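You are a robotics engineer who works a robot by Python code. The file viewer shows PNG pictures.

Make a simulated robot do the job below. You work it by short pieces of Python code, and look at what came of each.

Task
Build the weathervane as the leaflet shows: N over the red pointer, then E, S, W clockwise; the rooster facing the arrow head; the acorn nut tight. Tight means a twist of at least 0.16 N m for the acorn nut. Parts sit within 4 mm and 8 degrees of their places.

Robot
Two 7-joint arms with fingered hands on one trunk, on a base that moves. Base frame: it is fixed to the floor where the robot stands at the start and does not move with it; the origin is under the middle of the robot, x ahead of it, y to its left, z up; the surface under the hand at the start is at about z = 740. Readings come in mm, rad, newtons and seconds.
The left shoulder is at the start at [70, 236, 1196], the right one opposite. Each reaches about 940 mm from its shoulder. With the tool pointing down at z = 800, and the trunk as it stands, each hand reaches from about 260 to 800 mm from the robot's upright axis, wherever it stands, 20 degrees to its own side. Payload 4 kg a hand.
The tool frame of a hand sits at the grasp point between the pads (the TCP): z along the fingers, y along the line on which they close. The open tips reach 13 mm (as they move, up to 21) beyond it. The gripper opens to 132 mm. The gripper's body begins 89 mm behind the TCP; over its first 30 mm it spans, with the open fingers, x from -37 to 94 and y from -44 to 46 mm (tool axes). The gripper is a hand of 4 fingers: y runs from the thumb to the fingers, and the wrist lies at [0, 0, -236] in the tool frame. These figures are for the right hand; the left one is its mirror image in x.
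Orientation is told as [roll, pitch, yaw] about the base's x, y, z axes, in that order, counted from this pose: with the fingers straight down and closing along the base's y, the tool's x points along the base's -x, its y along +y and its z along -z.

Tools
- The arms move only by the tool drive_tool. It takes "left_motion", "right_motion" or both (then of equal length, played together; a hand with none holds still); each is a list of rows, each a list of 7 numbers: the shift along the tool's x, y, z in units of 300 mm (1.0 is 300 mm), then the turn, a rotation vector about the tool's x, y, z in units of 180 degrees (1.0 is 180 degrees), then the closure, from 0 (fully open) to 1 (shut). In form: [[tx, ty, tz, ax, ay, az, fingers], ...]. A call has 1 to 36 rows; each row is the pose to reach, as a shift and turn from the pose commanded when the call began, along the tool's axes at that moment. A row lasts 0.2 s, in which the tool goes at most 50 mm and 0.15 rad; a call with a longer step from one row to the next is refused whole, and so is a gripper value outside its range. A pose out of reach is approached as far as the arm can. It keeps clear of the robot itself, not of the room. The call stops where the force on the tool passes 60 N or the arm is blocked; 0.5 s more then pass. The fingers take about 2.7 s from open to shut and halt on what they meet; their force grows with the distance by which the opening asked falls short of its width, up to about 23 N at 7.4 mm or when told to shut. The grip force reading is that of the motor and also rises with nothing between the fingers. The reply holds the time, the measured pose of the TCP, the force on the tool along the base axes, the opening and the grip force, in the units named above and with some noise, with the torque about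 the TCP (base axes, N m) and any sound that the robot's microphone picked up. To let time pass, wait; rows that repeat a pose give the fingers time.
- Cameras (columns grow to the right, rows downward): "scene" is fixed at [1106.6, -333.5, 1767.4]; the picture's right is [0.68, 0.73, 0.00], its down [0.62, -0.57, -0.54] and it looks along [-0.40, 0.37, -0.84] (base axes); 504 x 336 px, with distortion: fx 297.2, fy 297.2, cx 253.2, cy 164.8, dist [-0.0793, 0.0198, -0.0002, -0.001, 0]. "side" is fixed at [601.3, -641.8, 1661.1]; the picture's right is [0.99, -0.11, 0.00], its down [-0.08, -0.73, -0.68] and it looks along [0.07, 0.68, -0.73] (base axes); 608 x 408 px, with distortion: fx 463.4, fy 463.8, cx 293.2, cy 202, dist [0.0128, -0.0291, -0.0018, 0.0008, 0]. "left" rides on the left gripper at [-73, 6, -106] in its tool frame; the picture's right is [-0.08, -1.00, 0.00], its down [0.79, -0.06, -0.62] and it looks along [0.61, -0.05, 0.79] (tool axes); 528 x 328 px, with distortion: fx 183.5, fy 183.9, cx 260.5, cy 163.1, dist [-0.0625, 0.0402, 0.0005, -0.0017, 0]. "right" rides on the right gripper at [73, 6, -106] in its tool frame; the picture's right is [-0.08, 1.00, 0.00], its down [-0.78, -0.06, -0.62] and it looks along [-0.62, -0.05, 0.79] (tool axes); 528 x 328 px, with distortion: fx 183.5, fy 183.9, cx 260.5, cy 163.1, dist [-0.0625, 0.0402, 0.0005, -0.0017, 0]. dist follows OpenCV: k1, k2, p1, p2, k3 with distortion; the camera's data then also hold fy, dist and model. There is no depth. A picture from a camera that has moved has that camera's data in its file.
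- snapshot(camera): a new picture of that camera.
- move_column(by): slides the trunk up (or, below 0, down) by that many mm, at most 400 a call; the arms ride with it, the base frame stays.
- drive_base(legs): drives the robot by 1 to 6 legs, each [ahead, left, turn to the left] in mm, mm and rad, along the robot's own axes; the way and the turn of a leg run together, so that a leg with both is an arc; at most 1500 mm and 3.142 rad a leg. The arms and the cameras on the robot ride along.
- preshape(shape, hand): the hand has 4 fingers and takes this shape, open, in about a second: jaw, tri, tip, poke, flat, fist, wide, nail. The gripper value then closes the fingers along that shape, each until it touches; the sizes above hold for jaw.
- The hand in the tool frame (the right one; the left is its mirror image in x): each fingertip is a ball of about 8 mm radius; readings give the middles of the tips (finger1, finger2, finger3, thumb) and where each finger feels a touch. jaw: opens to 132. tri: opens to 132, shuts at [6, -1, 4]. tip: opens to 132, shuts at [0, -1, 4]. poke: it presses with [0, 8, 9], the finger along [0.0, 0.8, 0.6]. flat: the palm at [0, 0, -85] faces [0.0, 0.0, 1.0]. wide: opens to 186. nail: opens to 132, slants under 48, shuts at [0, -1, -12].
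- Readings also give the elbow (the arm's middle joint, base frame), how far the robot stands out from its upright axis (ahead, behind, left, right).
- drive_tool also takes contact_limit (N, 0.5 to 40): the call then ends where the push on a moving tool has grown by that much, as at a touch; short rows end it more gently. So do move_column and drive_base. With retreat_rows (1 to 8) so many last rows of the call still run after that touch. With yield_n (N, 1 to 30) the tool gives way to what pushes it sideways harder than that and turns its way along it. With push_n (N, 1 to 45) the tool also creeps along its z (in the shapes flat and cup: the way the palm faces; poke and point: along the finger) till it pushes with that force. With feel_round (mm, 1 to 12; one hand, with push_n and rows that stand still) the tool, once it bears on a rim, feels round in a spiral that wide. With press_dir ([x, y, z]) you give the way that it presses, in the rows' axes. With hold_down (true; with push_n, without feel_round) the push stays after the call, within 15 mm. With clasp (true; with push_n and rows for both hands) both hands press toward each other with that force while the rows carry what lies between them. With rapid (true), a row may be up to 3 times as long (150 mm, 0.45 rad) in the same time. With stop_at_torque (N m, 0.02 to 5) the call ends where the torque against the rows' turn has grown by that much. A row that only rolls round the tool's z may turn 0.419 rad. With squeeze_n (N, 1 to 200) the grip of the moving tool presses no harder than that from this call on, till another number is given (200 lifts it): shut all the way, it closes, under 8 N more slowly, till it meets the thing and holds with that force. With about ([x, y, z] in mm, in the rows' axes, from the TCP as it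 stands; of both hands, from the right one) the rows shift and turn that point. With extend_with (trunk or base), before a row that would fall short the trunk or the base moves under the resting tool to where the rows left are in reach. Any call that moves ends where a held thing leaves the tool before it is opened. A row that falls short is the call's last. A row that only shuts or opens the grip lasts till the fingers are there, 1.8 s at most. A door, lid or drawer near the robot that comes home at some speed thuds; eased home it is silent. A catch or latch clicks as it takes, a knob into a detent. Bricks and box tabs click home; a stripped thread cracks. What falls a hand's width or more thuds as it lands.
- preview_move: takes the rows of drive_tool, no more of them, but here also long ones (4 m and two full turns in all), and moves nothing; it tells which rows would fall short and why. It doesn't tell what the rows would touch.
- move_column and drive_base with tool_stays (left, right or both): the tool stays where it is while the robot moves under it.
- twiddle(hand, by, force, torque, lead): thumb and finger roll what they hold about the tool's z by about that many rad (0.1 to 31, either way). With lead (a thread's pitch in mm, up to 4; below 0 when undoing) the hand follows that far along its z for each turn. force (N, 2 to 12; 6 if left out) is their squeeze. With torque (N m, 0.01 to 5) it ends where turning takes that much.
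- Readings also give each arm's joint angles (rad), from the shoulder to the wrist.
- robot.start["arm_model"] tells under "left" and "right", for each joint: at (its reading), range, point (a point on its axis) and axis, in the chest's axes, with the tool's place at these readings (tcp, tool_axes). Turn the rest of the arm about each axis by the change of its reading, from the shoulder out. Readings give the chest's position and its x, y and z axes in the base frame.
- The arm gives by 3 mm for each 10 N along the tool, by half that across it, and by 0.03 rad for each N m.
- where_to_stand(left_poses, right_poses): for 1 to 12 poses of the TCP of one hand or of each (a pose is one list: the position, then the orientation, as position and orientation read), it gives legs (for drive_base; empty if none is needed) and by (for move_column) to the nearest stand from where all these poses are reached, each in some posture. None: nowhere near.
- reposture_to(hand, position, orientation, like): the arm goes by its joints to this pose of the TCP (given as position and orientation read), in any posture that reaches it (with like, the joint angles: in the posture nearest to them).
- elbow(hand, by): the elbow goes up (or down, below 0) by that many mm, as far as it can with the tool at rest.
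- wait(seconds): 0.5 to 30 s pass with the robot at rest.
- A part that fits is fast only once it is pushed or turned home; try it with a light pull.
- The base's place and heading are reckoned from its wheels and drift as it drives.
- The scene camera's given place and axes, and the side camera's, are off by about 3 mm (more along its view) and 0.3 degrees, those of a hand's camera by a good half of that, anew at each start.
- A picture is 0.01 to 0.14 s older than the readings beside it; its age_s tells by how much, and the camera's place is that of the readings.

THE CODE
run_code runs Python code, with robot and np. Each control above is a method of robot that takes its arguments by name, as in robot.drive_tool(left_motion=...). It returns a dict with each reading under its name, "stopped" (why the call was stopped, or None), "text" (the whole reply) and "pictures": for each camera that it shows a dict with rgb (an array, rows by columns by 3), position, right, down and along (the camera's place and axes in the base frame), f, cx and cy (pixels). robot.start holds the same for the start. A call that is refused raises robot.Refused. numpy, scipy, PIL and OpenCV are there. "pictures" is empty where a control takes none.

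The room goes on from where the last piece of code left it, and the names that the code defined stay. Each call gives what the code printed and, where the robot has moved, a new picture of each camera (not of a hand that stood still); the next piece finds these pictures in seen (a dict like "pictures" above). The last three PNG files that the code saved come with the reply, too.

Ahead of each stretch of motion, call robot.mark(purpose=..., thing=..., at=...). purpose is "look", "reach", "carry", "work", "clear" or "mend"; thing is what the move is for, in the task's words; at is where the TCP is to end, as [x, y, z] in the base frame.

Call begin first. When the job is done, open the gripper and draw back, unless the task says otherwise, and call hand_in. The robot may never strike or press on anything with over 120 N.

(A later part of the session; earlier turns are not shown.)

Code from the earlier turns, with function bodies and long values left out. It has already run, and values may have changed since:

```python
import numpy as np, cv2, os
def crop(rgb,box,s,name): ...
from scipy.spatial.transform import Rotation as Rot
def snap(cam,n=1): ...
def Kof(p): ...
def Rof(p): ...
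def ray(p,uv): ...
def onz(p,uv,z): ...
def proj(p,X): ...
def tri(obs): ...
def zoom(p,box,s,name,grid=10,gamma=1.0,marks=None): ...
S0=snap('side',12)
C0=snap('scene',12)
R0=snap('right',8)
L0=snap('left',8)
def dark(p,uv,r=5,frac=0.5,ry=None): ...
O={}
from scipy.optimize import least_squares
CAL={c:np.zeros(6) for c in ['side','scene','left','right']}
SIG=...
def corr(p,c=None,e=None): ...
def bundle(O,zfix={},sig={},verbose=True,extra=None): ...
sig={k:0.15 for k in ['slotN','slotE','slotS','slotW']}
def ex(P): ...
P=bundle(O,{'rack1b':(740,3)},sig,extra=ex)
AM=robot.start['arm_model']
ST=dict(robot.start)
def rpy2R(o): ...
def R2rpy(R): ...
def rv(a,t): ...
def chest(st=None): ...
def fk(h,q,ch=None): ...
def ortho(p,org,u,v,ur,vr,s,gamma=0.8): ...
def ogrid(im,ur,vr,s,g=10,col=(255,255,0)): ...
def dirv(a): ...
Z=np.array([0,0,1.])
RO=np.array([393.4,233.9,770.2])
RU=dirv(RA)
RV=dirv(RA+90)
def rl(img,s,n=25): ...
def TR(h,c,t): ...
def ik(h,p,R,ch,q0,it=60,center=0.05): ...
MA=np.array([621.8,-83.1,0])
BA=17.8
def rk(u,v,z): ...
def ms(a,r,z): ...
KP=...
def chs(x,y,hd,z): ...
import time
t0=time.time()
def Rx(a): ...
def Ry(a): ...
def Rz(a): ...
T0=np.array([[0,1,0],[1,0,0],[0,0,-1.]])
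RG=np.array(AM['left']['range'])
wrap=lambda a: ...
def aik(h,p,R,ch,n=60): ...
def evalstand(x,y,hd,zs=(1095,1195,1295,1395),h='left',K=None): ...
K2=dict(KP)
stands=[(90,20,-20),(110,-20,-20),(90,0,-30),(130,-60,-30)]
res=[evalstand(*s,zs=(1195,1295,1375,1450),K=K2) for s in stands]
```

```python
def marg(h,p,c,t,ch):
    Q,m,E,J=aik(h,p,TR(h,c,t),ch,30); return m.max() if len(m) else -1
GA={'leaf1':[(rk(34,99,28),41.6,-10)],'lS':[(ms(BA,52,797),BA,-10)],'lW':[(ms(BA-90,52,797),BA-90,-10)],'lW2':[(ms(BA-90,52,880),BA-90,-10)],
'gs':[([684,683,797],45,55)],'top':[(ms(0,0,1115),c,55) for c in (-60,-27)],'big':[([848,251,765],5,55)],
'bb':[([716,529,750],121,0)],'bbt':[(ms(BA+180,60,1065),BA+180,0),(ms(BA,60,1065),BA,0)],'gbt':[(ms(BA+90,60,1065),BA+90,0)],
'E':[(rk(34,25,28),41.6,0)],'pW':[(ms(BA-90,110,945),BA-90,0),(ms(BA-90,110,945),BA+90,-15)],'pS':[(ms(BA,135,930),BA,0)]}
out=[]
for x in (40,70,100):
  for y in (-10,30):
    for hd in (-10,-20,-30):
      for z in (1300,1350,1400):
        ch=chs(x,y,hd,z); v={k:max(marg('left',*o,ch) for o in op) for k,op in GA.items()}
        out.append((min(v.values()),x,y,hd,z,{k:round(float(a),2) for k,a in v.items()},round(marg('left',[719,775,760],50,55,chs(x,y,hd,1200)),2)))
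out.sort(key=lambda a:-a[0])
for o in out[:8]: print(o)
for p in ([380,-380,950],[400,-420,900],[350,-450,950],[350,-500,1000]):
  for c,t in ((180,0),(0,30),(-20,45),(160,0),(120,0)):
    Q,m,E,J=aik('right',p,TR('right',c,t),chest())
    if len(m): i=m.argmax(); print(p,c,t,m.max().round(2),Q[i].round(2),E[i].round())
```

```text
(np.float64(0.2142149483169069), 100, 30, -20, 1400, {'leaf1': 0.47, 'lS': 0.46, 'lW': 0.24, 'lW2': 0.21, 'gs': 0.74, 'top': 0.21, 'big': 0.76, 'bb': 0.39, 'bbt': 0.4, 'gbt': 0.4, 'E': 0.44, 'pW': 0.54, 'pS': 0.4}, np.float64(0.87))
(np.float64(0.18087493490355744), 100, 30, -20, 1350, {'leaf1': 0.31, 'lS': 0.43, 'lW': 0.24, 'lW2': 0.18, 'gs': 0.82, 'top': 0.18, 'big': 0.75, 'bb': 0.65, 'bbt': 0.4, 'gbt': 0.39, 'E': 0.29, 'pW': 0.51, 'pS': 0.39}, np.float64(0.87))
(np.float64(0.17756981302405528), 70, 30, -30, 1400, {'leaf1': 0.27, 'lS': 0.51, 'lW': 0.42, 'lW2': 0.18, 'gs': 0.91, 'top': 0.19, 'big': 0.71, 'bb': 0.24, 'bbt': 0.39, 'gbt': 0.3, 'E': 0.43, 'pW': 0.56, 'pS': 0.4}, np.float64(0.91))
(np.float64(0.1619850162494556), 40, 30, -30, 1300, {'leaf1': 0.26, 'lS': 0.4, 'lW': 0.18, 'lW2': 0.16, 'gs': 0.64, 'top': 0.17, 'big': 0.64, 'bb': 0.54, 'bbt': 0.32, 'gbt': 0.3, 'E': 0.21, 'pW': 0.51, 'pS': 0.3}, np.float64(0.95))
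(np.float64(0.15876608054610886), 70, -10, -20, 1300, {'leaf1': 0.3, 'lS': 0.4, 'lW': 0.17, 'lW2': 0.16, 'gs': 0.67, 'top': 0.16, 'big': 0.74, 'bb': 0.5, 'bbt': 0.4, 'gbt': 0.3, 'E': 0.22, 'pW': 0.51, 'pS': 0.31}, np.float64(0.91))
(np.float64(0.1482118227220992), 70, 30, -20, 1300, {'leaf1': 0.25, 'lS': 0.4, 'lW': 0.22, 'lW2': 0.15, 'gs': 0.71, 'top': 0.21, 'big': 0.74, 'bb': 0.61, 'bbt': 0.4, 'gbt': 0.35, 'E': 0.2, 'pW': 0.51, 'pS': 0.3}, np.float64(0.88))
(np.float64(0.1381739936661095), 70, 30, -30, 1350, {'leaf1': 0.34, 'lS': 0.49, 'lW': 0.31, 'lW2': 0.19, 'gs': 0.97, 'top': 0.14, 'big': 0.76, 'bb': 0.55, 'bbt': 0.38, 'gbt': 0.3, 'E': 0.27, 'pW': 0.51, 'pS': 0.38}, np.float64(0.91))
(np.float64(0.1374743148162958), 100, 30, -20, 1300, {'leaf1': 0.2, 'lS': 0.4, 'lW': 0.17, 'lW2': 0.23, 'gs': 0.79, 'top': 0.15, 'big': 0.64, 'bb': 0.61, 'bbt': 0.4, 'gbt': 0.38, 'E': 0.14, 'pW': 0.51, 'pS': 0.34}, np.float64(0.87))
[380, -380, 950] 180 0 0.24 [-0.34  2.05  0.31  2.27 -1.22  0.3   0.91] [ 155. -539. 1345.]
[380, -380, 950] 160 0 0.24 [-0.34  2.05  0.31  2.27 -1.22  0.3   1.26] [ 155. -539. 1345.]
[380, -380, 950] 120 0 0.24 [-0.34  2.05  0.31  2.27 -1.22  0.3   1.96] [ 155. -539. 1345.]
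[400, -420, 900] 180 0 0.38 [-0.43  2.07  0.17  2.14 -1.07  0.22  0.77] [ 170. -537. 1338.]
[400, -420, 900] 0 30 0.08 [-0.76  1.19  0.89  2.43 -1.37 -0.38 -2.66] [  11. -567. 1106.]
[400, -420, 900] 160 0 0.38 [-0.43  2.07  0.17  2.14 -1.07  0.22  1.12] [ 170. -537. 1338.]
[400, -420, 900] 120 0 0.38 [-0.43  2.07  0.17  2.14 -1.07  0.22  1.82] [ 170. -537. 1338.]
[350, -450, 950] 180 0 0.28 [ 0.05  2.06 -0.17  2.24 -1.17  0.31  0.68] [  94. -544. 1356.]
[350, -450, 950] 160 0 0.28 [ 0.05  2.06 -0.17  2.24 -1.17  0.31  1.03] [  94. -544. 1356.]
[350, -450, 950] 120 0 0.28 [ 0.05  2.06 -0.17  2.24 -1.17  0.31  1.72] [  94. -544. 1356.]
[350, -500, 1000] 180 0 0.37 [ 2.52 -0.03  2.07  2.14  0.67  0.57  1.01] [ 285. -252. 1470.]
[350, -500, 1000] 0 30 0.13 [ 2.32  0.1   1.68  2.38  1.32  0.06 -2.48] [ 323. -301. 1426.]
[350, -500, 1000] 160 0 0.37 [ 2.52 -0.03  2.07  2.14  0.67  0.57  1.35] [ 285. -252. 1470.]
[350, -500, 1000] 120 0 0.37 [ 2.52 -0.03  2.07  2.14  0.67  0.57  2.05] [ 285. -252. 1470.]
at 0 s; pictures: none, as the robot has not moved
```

```python
WT=[np.zeros(3)]   # odometry -> true frame: dx, dy, dtheta for each stand
def toW(p,R=None,k=-1):
    d=WT[k]; Rw=rv(Z,d[2]); pw=Rw@np.array(p,float)+[d[0],d[1],0]
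    return pw if R is None else (pw,Rw@R)
def toO(p,R=None,k=-1):
    d=WT[k]; Rw=rv(Z,d[2]); po=Rw.T@(np.array(p,float)-[d[0],d[1],0])
    return po if R is None else (po,Rw.T@R)
CMD={'left':(np.array([375.0,414.2,1035.]),rpy2R([0,0,0])),'right':(np.array([410.8,-0.5,981.]),rpy2R([0,0,0]))}  # odometry frame
CL={'left':0.,'right':0.}
LOG=[]
def upd(r):
    global LAST
    LAST=r
    for k,v in r.items():
        if k!='pictures': ST[k]=v
    LOG.append({k:v for k,v in r.items() if k!='pictures'})
    return r
def meas(h): return np.array(ST[h+'_position'],float),rpy2R(ST[h+'_orientation'])
def ct(h,R):
    xc=R[:,0]*(1 if h=='right' else -1); z=R[:,2]; y=R[:,1]
    cv=np.cross(y,Z)*(1 if h=='left' else -1)
    return np.degrees(np.arctan2(cv[1],cv[0])),np.degrees(np.arctan2(z@cv/np.linalg.norm(cv),-z[2]))
def cur(h):
    p,R=toW(*CMD[h]); c,t=ct(h,R); return np.r_[p,c,t,CL[h]]
def path(w0,wps,v=42,w=7.5,blend=40,ease=2.0,vend=None):
    pts=[np.array(w0,float)]+[np.array(a,float) for a in wps]
    bl=blend if hasattr(blend,'__len__') else [blend]*len(pts)
    D=[pts[0]]
    def seglen(a,b): return max(np.linalg.norm(b[:3]-a[:3]),np.hypot(b[3]-a[3],b[4]-a[4])*v/w,1e-6)
    for i in range(1,len(pts)-1):
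        a,b,c=pts[i-1],pts[i],pts[i+1]
        p1=b+(a-b)*min(.5,bl[i-1]/seglen(a,b)); p2=b+(c-b)*min(.5,bl[i-1]/seglen(b,c))
        for s in np.linspace(0,1,12): D.append((1-s)**2*p1+2*s*(1-s)*b+s*s*p2)
    D.append(pts[-1]); D=np.array(D)
    s=np.r_[0,np.cumsum([seglen(D[i],D[i+1]) for i in range(len(D)-1)])]/v
    L=s[-1]; n=int(np.ceil(max(L+ease,min(2*np.sqrt(L*ease),L+ease)) if L>=ease else 2*np.sqrt(L*ease))); n=max(n,1)
    tt=(np.arange(n*20)+.5)/20; vel=np.minimum(1,np.minimum(tt,n-tt)/max(ease,1e-3)); S=np.cumsum(vel)[19::20]; S=S/S[-1]*L
    return np.stack([np.interp(S,s,D[:,j]) for j in range(D.shape[1])],1)
def rows_of(h,poses):
    p0,R0=CMD[h]; rows=[]
    for p,R,cl in poses:
        p,R=toO(p,R)
        rows.append([*map(float,R0.T@(p-p0)/300),*map(float,Rot.from_matrix(R0.T@R).as_rotvec()/np.pi),float(np.clip(cl,0,1))])
    return rows
def poses_of(h,W): return [(a[:3],TR(h,a[3],a[4]),a[5]) for a in W]
def show(h):
    p,R=toW(*meas(h)); c,t=ct(h,R)
    print(h,'t=%.1f'%ST['clock'],'p',p.round(1),'c,t %.1f %.1f'%(c,t),'F',ST[h+'_contact_force'],'T',ST[h+'_torque'],'w',ST[h+'_width'],'g',ST[h+'_grip_force'],'stop:',LAST['stopped'])
def run(h,poses,quiet=False,**kw):
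    rows=rows_of(h,poses)
    r=upd(robot.drive_tool(**{h+'_motion':rows},**kw))
    CL[h]=rows[-1][6]
    tgt=toO(poses[-1][0],poses[-1][1]); pm,Rm=meas(h)
    if r['stopped'] or any(k in kw for k in('push_n','yield_n')) : CMD[h]=(pm,Rm if (r['stopped'] and Rot.from_matrix(Rm.T@tgt[1]).magnitude()>0.02) else tgt[1])
    else: CMD[h]=tgt
    if not quiet: show(h)
    return r
def plan(h,wps,**kw):
    w0=cur(h); w0[3]+=360*round((wps[0][3]-w0[3])/360); return path(w0,wps,**kw)
def prev(h,W): 
    r=robot.preview_move(**{h+'_motion':rows_of(h,poses_of(h,W))}); print(len(W),'rows:',r['text'])
W=plan('right',[[455,-170,975,157,0,0],[460,-370,965,130,0,0]],blend=150)
prev('right',W)
robot.mark(purpose='clear',thing='right hand away from the mast',at=[460,-370,965])
r=run('right',poses_of('right',W)); print(r['text'])
```

```text
11 rows: every row is in reach
right fingertips at the last pose, as now bent (base frame): [[501.0, -304.0, 960.0], [515.0, -322.0, 960.0], [530.0, -339.0, 960.0], [401.0, -418.0, 961.0]]
right t=3.3 p [ 458.9 -371.   966. ] c,t 130.2 -0.1 F [-0.5, -1.0, -0.3] T [0.01, -0.01, -0.03] w 132.3 g 0.1 stop: None
clock: 3.3
left_position: [376.9, 412.6, 1035.0]
left_orientation: [0.0, 0.004, -0.001]
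left_contact_force: [0.3, -0.2, 0.0]
left_torque: [0.01, 0.01, -0.02]
left_width: 132.0
left_grip_force: 0.1
left_shape: jaw
left_fingertips: [[-22.6, 73.6, 5.0], [-0.8, 73.8, 4.7], [22.9, 73.8, 5.5], [-0.7, -76.0, 4.5]]
left_joint angles: [-0.014, 2.176, 0.131, 2.203, -1.262, 0.539, -2.377]
left_elbow: [105.5, 521.5, 1397.9]
right_position: [458.9, -371.0, 966.0]
right_orientation: [-0.001, -0.002, -0.869]
right_contact_force: [-0.5, -1.0, -0.3]
right_torque: [0.01, -0.01, -0.03]
right_width: 132.3
right_grip_force: 0.1
right_shape: jaw
right_fingertips: [[23.2, 74.0, 4.9], [-0.2, 73.1, 4.2], [-22.9, 74.4, 5.2], [-0.2, -75.1, 3.9]]
right_joint angles: [2.318, 1.075, -2.26, 1.995, -1.426, 0.293, 1.691]
right_elbow: [220.3, -531.8, 1308.0]
right joints allow a turn about the tool's z of: [1.222, -4.712]
trunk travel left (down, up): [-675.0, 265.0]
robot x, y, heading: [-1.4, -0.1, 0.003]
stands out: [542.0, 288.0, 604.0, 611.0]
chest position: [1.8, 0.5, 1195.3]
chest axes: [[1.0, 0.0, -0.0025], [0.0, 1.0, -0.0001], [0.0025, 0.0001, 1.0]]
at 3 s; pictures: scene, right, side
```

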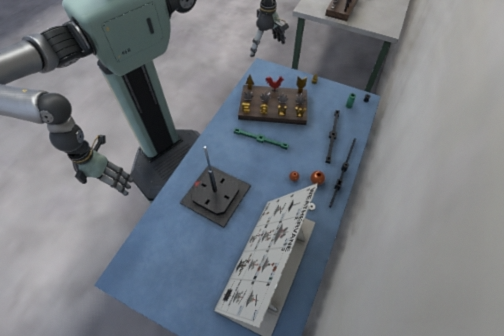

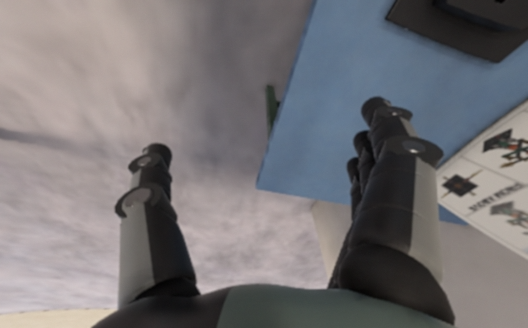

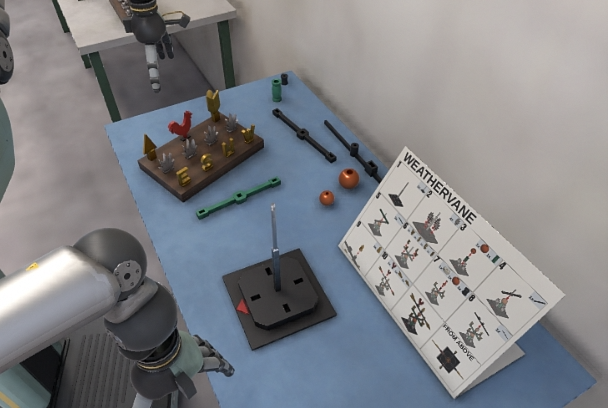

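```python
def pic(cam,n=1):
    p=snap(cam,n); p['cam']=cam; p['k']=len(WT)-1; return p
S1=pic('side',12); C1=pic('scene',8); R1=pic('right',4); L1=pic('left',2)
def campose(p,h):
    # tool pose implied by the camera's place (nominal mount from the start picture)
    Rc,pc=MNT[h]; R=Rof(p).T@Rc.T; U,_,Vt=np.linalg.svd(R); R=U@Vt
    return np.array(p['position'])-R@pc,R
ang=np.radians(38)
def mount(h):
    s=1 if h=='right' else -1
    al=np.array([-0.6144*s,-0.047,0.7877]); al/=np.linalg.norm(al)
    rt=np.array([-0.076,0.9971*s,0.]); rt-=al*(rt@al); rt/=np.linalg.norm(rt)
    return np.stack([rt,np.cross(al,rt),al],1),np.array([73.*s,6,-106])
MNT={h:mount(h) for h in('left','right')}
for p in (L0,L1,R0,R1):
    a,R=campose(p,p['cam']); print(a.round(1),R2rpy(R).round(4))
robot.mark(purpose='reach',thing='leaves in the rack (step in to the table)',at=[589,286,1225])
r=upd(robot.move_column(by=190)); print(r['stopped'],r['chest position'])
r=upd(robot.drive_base(legs=[[90,42,-0.35]])); print(r['text'])
```

```text
[ 375.5  414.8 1035.2] [ 0.0008  0.0001 -0.0001]
[ 376.5  413.8 1033.9] [-0.0019  0.004   0.0018]
[ 4.109e+02 -7.000e-01  9.811e+02] [-0.0012  0.0004  0.0001]
[ 459.1 -371.4  965.7] [-7.000e-04 -2.100e-03 -8.713e-01]
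None [5.2, 0.4, 1385.1]
clock: 7.8
left_position: [586.5, 284.2, 1225.3]
left_orientation: [0.001, 0.0, -0.349]
left_contact_force: [-0.3, -0.3, 0.2]
left_torque: [0.02, -0.01, -0.01]
left_width: 132.0
left_grip_force: 0.1
left_shape: jaw
left_fingertips: [[-22.6, 73.6, 5.0], [-0.8, 73.8, 4.7], [22.9, 73.8, 5.5], [-0.7, -76.0, 4.5]]
left_joint angles: [-0.007, 2.176, 0.127, 2.206, -1.262, 0.543, -2.377]
left_elbow: [368.6, 474.6, 1584.6]
right_position: [396.5, -480.3, 1156.7]
right_orientation: [0.002, -0.003, -1.221]
right_contact_force: [-0.3, 0.0, 0.4]
right_torque: [-0.01, 0.0, -0.01]
right_width: 132.3
right_grip_force: 0.0
right_shape: jaw
right_fingertips: [[23.2, 74.0, 4.9], [-0.2, 73.1, 4.2], [-22.9, 74.4, 5.2], [-0.2, -75.1, 3.9]]
right_joint angles: [2.327, 1.075, -2.269, 1.998, -1.422, 0.295, 1.693]
right_elbow: [120.2, -548.3, 1496.6]
trunk travel left (down, up): [-865.0, 75.0]
robot x, y, heading: [94.8, 20.8, -0.348]
stands out: [540.0, 288.0, 604.0, 612.0]
chest position: [94.3, 23.9, 1384.6]
chest axes: [[0.9394, -0.3428, -0.0005], [0.3428, 0.9394, 0.0002], [0.0004, -0.0003, 1.0]]
at 8 s; pictures: scene, right, left, side
```

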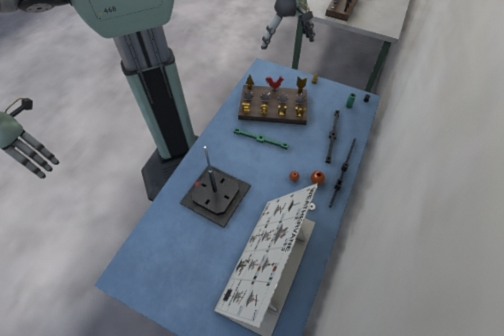

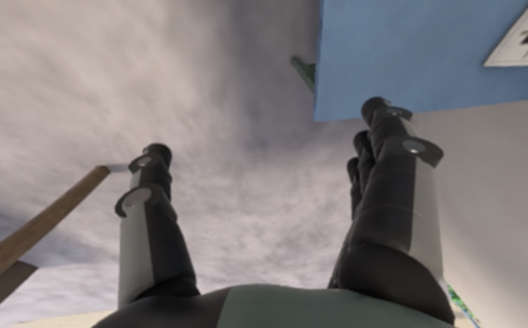

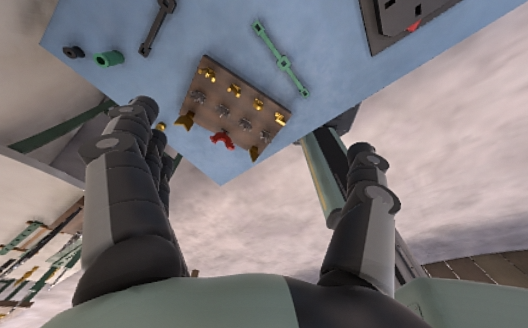

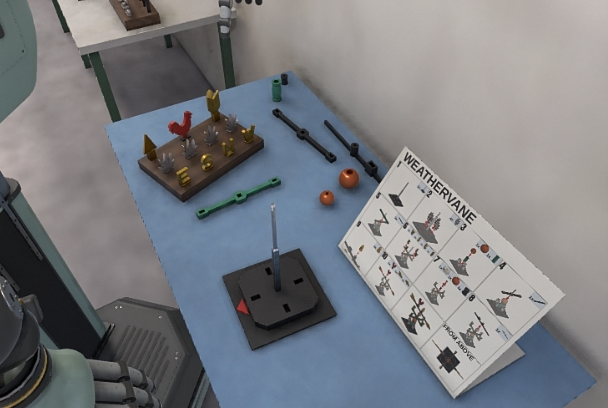

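```python
WT.append(np.zeros(3))
for h in ('left','right'): CMD[h]=meas(h)
L2=pic('left',4)
g0=L0['f32'].mean(2)[:120,170:420]; g1=L1['f32'].mean(2)[:120,170:420]
print(cv2.phaseCorrelate(g0,g1,cv2.createHanningWindow(g0.shape[::-1],cv2.CV_32F)), proj(L0,P['g1']),proj(L1,P['g1']),dark(L0,(394.5,36),4,ry=7),dark(L1,(394.5,36),4,ry=7))
print(campose(L2,'left')[0],R2rpy(campose(L2,'left')[1]))
mk=proj(corr(L2),[P[k] for k in P])
zoom(L2,(20,0,260,190),6,'a.png',gamma=0.8,marks=mk)
zoom(L2,(230,0,470,190),6,'b.png',gamma=0.8,marks=mk)
for k in P: print(k,proj(corr(L2),P[k])[0].round(1),end='; ')
```

```text
((-0.5218096147014677, 0.049725051393281205), 0.8848289370218912) [[394.87628937  37.33309441]] [[394.17602984  37.57688226]] (np.float64(394.46967148759023), np.float64(36.25390738884219)) (np.float64(394.18550696538233), np.float64(36.03892650247509))
[ 585.92499539  284.760244   1225.92252751] [ 1.63398828e-04  3.21931430e-04 -3.49108062e-01]
slotN [416.5  10.8]; slotE [387.9   4. ]; slotS [417.2 -51.7]; slotW [451.6 -44.6]; pl1 [370.9  57.1]; pl2 [351.7 -30.3]; pl3 [ 512.6 -192.8]; pl4 [464.8  -3.1]; tip [ 824.1 -203.6]; shoulder [498.3 -48.5]; g1 [304.1  93.8]; gc [282.5  64.7]; g2 [256.6  29.6]; b1 [143.1  53.4]; bc [165.3   5.9]; b2 [192.2 -62.5]; gsl [101.   63.8]; bsl [70.7 56. ]; bigtop [ 235.3 -149.1]; bigc [ 236.9 -133.6]; smtop [278.2 -71.5]; smc [278.5 -68.2]; hub [ 149.1 -160.6]; rsock [ 176.4 -283.6]; shend1 [119.  -37.8]; shend2 [ 236.4 -529.1]; washer [ 297.  -344.2]; rack1 [291.3 115.5]; rack2 [202.   58.1]; rack3 [258.4 156. ]; rack1b [290.1 111.9]; headtip [253.1 163.4]; nuttop [156.  133.5]; tailR [174.9 125.5]; tailL [187.8 131.8]; comb [213.7 142.9]; Etop [279.4 122.7]; Stop [258.2 108.5]; N1 [237.3  96.8]; N2 [228.5  91.3]; W1 [212.8  81.1]; W2 [199.3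  73.3]; lfTL [ 15782.7 -74900.5]; lfBL [ 360.6 -121.2]; lfBR [  8649.2 -11513.1]; lfTR [-234338.9  362198.5]; tabFL [41.4 47.7];
at 8 s; pictures: a.png, b.png
```

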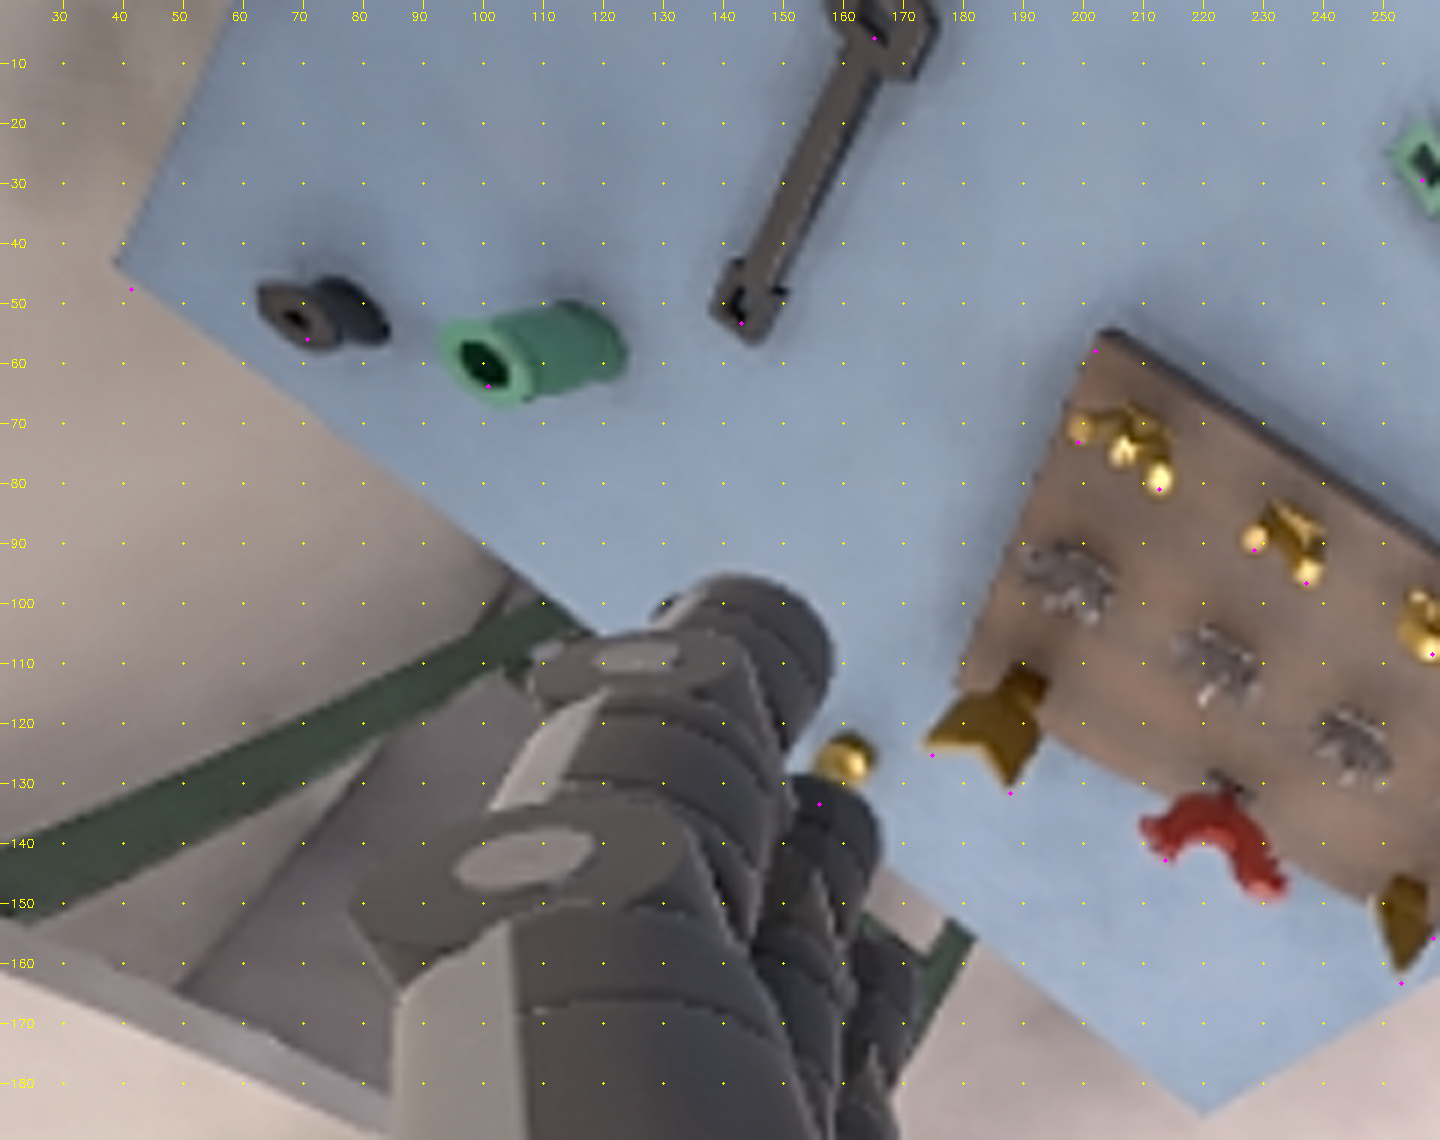

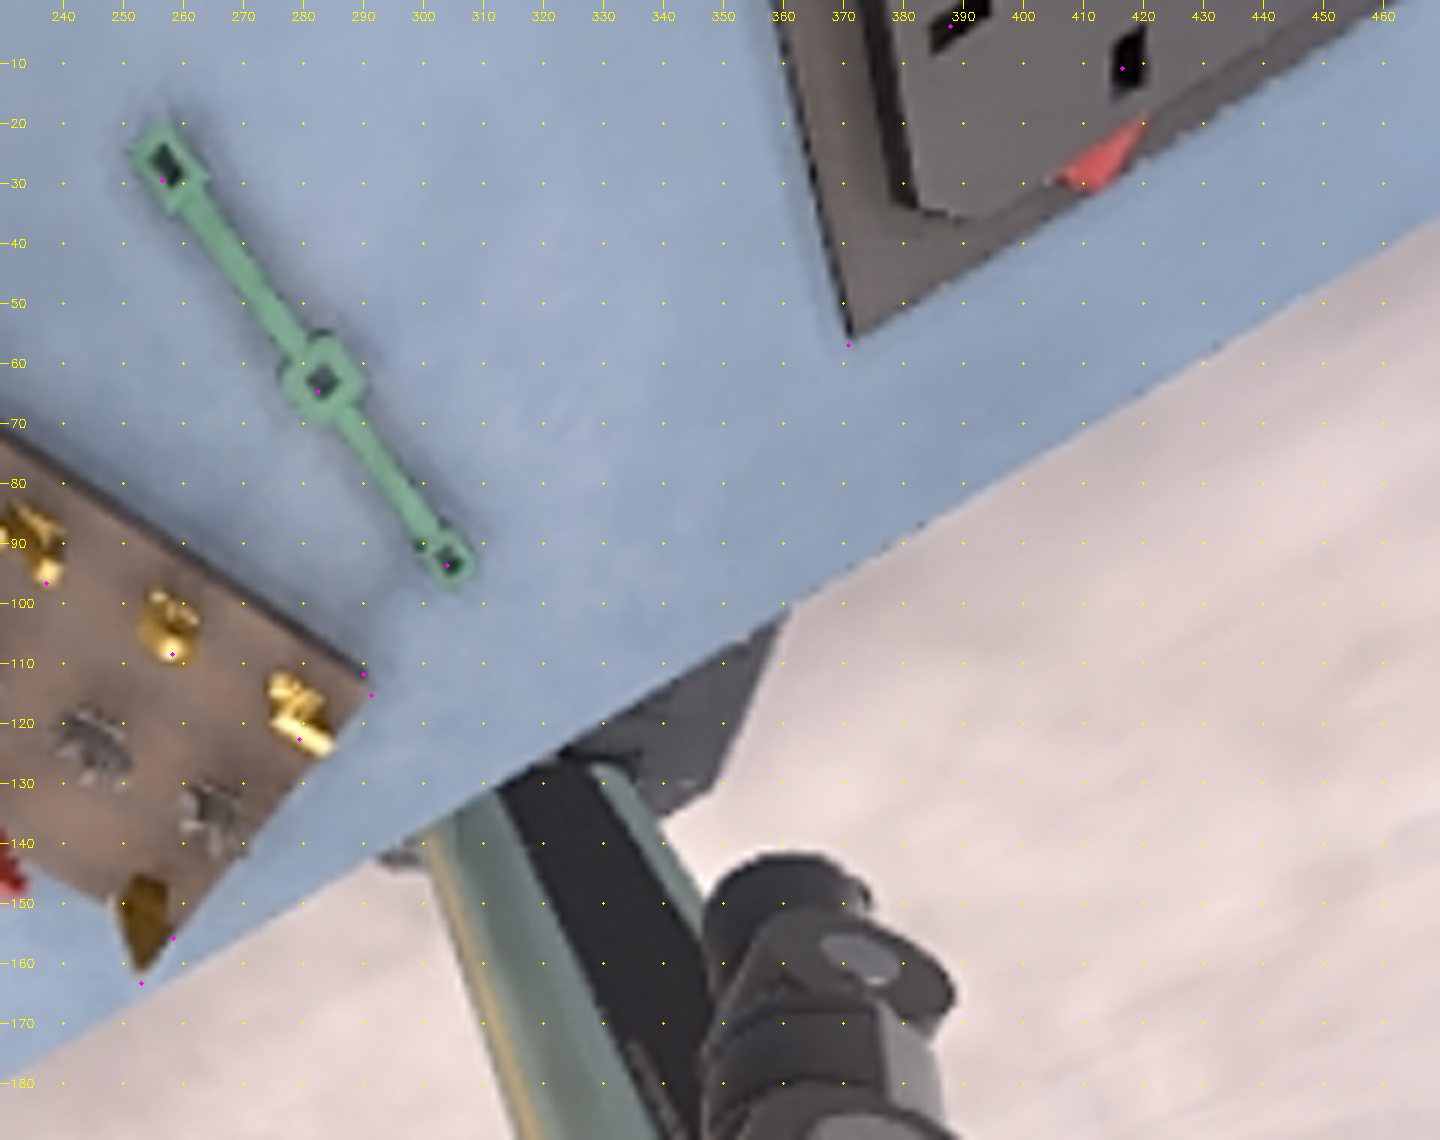

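```python
for p in (S0,C0,R0,L0): p['k']=0
def corr(p,c=None,e=None,wt=None):
    c=CAL[p['cam']] if c is None else c
    if e is None: e=p.get('e',None)
    R=Rof(p); U,_,Vt=np.linalg.svd(R); R=U@Vt
    q=dict(p); cc=c if e is None else c+e
    pos=np.array(p['position'],float)+R.T@cc[:3]
    Rn=Rot.from_rotvec(cc[3:]).as_matrix().T@R
    if p['cam'] in('left','right') and p['k']>0:
        d=WT[p['k']] if wt is None else wt[p['k']]; Rw=rv(Z,d[2]); pos=Rw@pos+[d[0],d[1],0]; Rn=Rn@Rw.T
    q['position']=pos; q['right'],q['down'],q['along']=Rn
    return q
ESIG=np.array([.7,.7,.7,.002,.002,.002])
def bundle(O,zfix={},sig={},verbose=True,extra=None):
    global P
    keys=[k for k in O if len(O[k])>=2 or k in zfix]
    cams=list(CAL); pl=[]
    for k in keys:
        for p,uv in O[k]:
            if not any(p is q for q in pl): pl.append(p)
    hp=[p for p in pl if p['cam'] in('left','right')]
    X0=[tri([(corr(p),uv) for p,uv in O[k]])[0] if len(O[k])>1 else onz(corr(O[k][0][0]),O[k][0][1],zfix[k][0]) for k in keys]
    nw=3*(len(WT)-1)
    x0=np.r_[np.concatenate([CAL[c] for c in cams]),np.ravel([p.get('e',np.zeros(6)) for p in hp]),np.ravel(WT[1:]),np.ravel(X0)]
    n1=24+6*len(hp); n0=n1+nw
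    idx=[[(i,uv) for i,k in enumerate(keys) for q,uv in O[k] if q is p] for p in pl]
    ia=[np.array([a for a,_ in ii]) for ii in idx]; ib=[np.array([b for _,b in ii]) for ii in idx]; iS=[np.array([sig.get(keys[a],0.4) for a in aa])[:,None] for aa in ia]
    def res(x):
        r=[]; Pp=x[n0:].reshape(-1,3); wt=[np.zeros(3)]+list(x[n1:n0].reshape(-1,3))
        for i,c in enumerate(cams): r.append(x[6*i:6*i+6]/SIG[c])
        r.append((x[24:n1].reshape(-1,6)/ESIG).ravel()); r.append((x[n1:n0].reshape(-1,3)/[15,15,.02]).ravel())
        for p,aa,bb,ss in zip(pl,ia,ib,iS):
            i=cams.index(p['cam']); j=[a for a,q in enumerate(hp) if q is p]
            q=corr(p,x[6*i:6*i+6],x[24+6*j[0]:30+6*j[0]] if j else np.zeros(6),wt)
            r.append(((proj(q,Pp[aa])-bb)/ss).ravel())
        for k,(z,s) in zfix.items():
            if k in keys: r.append([(Pp[keys.index(k),2]-z)/s])
        if extra: r.append(extra({k:Pp[i] for i,k in enumerate(keys)}))
        return np.concatenate(r)
    s=least_squares(res,x0,loss='soft_l1',f_scale=2.,x_scale='jac',max_nfev=25)
    for i,c in enumerate(cams): CAL[c]=s.x[6*i:6*i+6]
    for j,p in enumerate(hp): p['e']=s.x[24+6*j:30+6*j]
    for j in range(1,len(WT)): WT[j]=s.x[n1+3*j-3:n1+3*j]
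    P={k:s.x[n0+3*i:n0+3*i+3] for i,k in enumerate(keys)}
    for c in cams: print(c,CAL[c][:3].round(1),np.degrees(CAL[c][3:]).round(2),end='; ')
    print('\nWT',[(w[:2].round(1),np.degrees(w[2]).round(2)) for w in WT[1:]])
    print('e',[(p['e'][:3].round(1),(p['e'][3:]*1000).round(1)) for p in hp[-3:]])
    for k in keys:
        if verbose is True or k in verbose: print(k,P[k].round(1),np.round([np.linalg.norm(proj(corr(p),P[k])[0]-uv) for p,uv in O[k]],1))
def add(p,**kw):
    for k,uv in kw.items(): O.setdefault(k,[]).append((p,tuple(map(float,uv))))
add(L2,slotN=dark(L2,(417.6,9.3),7,ry=8),pl1=(371.3,56.6),g1=dark(L2,(304.3,92.8),3),gc=dark(L2,(283.2,63),3),g2=dark(L2,(257.1,26.8),3,ry=4),b1=(142.7,50.1),gsl=dark(L2,(100.3,60),6),bsl=dark(L2,(68.7,52.4),3),
    rack2=(202.8,55.3),rack1=(291.8,114.5),headtip=(252.8,161.7),tabFL=(38.3,43.3),tailR=(173.5,123.4),tailL=(187.7,130.8),N1=(237.3,94.7),N2=(228.6,89.2),W1=(212.7,79.3),W2=(199.2,71),Etop=(279.7,122),Stop=(258,107.6),comb=(213,140.8))
O['nuttop']=[(S0,(208.8,90)),(C0,(315.5,74.3))]
sig['tabFL']=1.
bundle(O,{'rack1b':(740,3)},sig,extra=ex)
print(onz(corr(L2),(160.8,126),765),onz(corr(C0),(313.9,81),745),onz(corr(C0),(315.5,74.3),785))
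zoom(S1,(100,80,270,215),8,'a.png',gamma=0.7)
```

```text
side [-0.4  0.3 -1.5] [-0.21 -0.24  0.03]; scene [ 0.   0.5 -2.6] [0.21 0.07 0.05]; left [0.8 0.9 0.4] [-0.04  0.04  0.07]; right [ 1.4 -0.4  3.7] [-0.06 -0.01 -0.02]; 
WT [(array([-1.8, -1.7]), np.float64(0.45))]
e [(array([ 0.2, -0.1,  0.2]), array([-0.5, -0.1, -0.2])), (array([ 0.,  0., -0.]), array([ 0.2,  0.1, -0. ])), (array([0.1, 0.1, 0.1]), array([-0.5,  0.2,  0.5]))]
slotN [572.3 -99.  768.4] [0.1 0.1 0.1 0.1]
slotE [605.6 -33.2 768.3] [0.  0.2 0.1]
slotS [671.1 -67.4 768.4] [0.1 0.  0.1]
slotW [ 637.6 -132.4  768.4] [0.1 0.1 0. ]
pl1 [495.6 -19.2 743.2] [0.3 0.2 0.3 0.3]
pl2 [686.6  42.  743.2] [0.5 0.2 0.6]
pl3 [ 746.9 -145.6  743.3] [0.3 0.5 0. ]
pl4 [ 557.9 -208.   743.2] [0.2 0.1 0.2]
tip [ 621.8  -83.1 1049.1] [0.2 0.4]
shoulder [621.8 -83.1 916.3] [0.2 0.4 0.2]
g1 [446.1 181.5 755.3] [0.2 0.1 0.1 0.2 0.4]
gc [544.5 229.4 754.9] [0.1 0.2 0.1]
g2 [643.8 277.3 754.8] [0.2 0.3 0.1]
b1 [677.9 593.9 755. ] [0.2 0.  0.1]
bc [746.6 477.2 754.9] [0.1 0.1]
b2 [816.6 361.8 755.1] [0.1 0.1]
gsl [683.5 681.4 808.8] [0.  0.2 0.1]
bsl [718.1 776.8 766.9] [0.1 0.2 0.1]
bigtop [848.  249.9 789.8] [0. 0.]
bigc [847.7 250.8 764.2] [0.  0.1]
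smtop [777.5 193.8 772.2] [0.1 0.1]
smc [777.4 191.8 756.6] [0.2 0.2 0.2]
hub [888.7 376.  774. ] [0.1 0.1]
rsock [920.7 294.9 769.7] [0.2 0.3]
shend1 [826.9 533.1 747.2] [0.1 0.2]
shend2 [959.3 199.9 742.8] [0.1 0.1]
washer [909.8 148.4 745.3] [0.1 0.1]
rack1 [393.  233.3 770.7] [0.5 0.2 0.  0.2 0.2]
rack2 [623.2 437.1 770.8] [0.8 0.5 0.6 0.4]
rack3 [269.  380.5 774.7] [0.4 0.2]
rack1b [393.5 233.6 742.1] [0.2 0.2 0.2]
headtip [302.6 388.3 857.2] [0.2 0.3 0.5]
nuttop [462.  687.4 786. ] [0.1 0.1]
tailR [499.2 557.8 869.8] [0.2 0.6 0.2]
tailL [469.4 531.3 869. ] [0.3 0.5 0.5]
comb [411.3 481.  858. ] [0.2 0.3 0.4]
Etop [402.  275.2 818.6] [2.1 0.3 0.9 0.3 0.5]
Stop [463.5 326.1 822.7] [0.4 0.1 0.3]
N1 [511.5 372.  819.2] [0.4 0.2 0.1 0.2]
N2 [532.2 389.9 819.2] [0.1 0.2 0.  0.1]
W1 [568.8 419.9 820.7] [0.3 0.2 0.3 0.4]
W2 [596.1 446.3 818.3] [0.2 0.1 0.1 0.2]
lfTL [ 922.    95.4 1005.7] [0.1 0.1]
lfBL [782.5  41.7 742. ] [0.5 0.1 0.5]
lfBR [ 942.8 -349.3  741. ] [0.2 0.4]
lfTR [1083.2 -291.2 1000.8] [0.1 0.2]
tabFL [751.3 851.6 742. ] [0.6 0.3 0.1]
[468.47972555 671.67908601 765.        ] [463.57639445 683.68947071 745.        ] [462.06389862 687.53578372 785.        ]
at 8 s; pictures: a.png
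```

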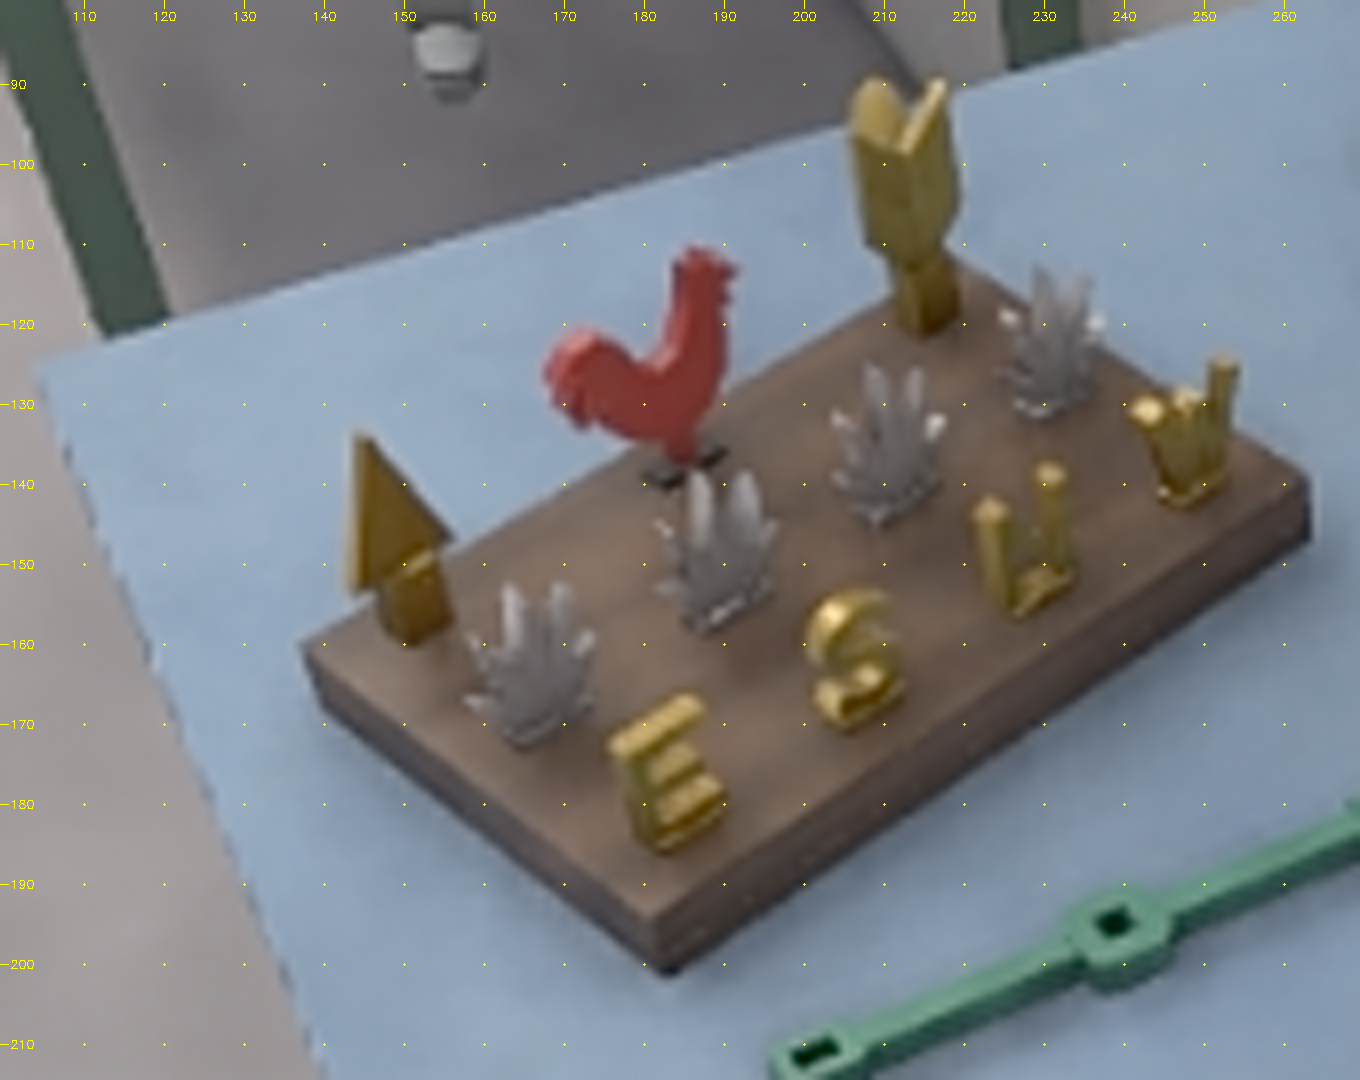

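```python
RO=np.array([393.2,233.4,770.6]); RA=41.55; RU=dirv(RA); RV=dirv(RA+90)
def wp(p,c,t,cl): return [*map(float,p),float(c),float(t),float(cl)]
def chW():
    cp,cR=chest(); return toW(cp,cR)
def track(h,W,q0=None):
    """guess the joint path: nearest solution with a pull to the middle of the ranges"""
    q=np.array(ST[h+'_joint angles']) if q0 is None else q0; out=[]
    for a in W:
        Q,m,E,J=aik(h,a[:3],TR(h,a[3],a[4]),chW(),80)
        if not len(m): out.append(None); continue
        i=np.argmin(np.linalg.norm(Q-q,axis=1)-0.8*np.minimum(m,0.25)); q=Q[i]; out.append((q,m[i],E[i],J[i]))
    return out
def go(h,wps,purpose=None,thing=None,check=True,quiet=False,pk={},**kw):
    W=plan(h,wps,**pk)
    assert len(W)<=36,len(W)
    if check:
        t=robot.preview_move(**{h+'_motion':rows_of(h,poses_of(h,W))})['text']
        if not t.startswith('every row is in reach'): print('NOT RUN:',t); raise RuntimeError('reach')
    if purpose: robot.mark(purpose=purpose,thing=thing,at=[float(a) for a in toO(W[-1][:3])])
    return run(h,poses_of(h,W),quiet=quiet,**kw)
g=rk(274,99,28)
r=go('left',[wp(g+Z*200-RV*20,30,-8,0.68),wp(g+Z*85,RA,-10,0.72)],'reach','first leaf in the rack',pk=dict(blend=100))
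print(ST['left_fingertips'],ST['left_joint angles'],ST['left_elbow'])
L3=pic('left',3); S2=pic('side',4); C2=pic('scene',4)
zoom(L3,(0,0,528,328),3,'a.png',grid=20,gamma=0.8,marks=proj(corr(L3),[rk(u,v,0) for u in (34,114,194,274) for v in (25,99,173)]+[P['rack2'],P['W1'],P['W2'],P['N1'],P['N2']]))
zoom(S2,(150,0,330,170),6,'b.png',gamma=0.7)
zoom(C2,(240,0,360,130),8,'c.png',gamma=0.7)
```

```text
left t=11.4 p [533.3 490.3 884.6] c,t 41.5 -10.3 F [0.1, 0.2, 0.0] T [0.0, 0.01, -0.03] w 37.7 g 0.0 stop: None
[[-23.2, 26.1, 5.0], [0.3, 27.3, 5.4], [22.7, 26.7, 5.1], [0.7, -27.4, 3.0]] [0.038, 1.67, -0.85, 1.632, -0.836, 0.216, -2.051] [380.7, 539.1, 1399.2]
at 11 s; pictures: scene, right, left, side, a.png, b.png, c.png
```

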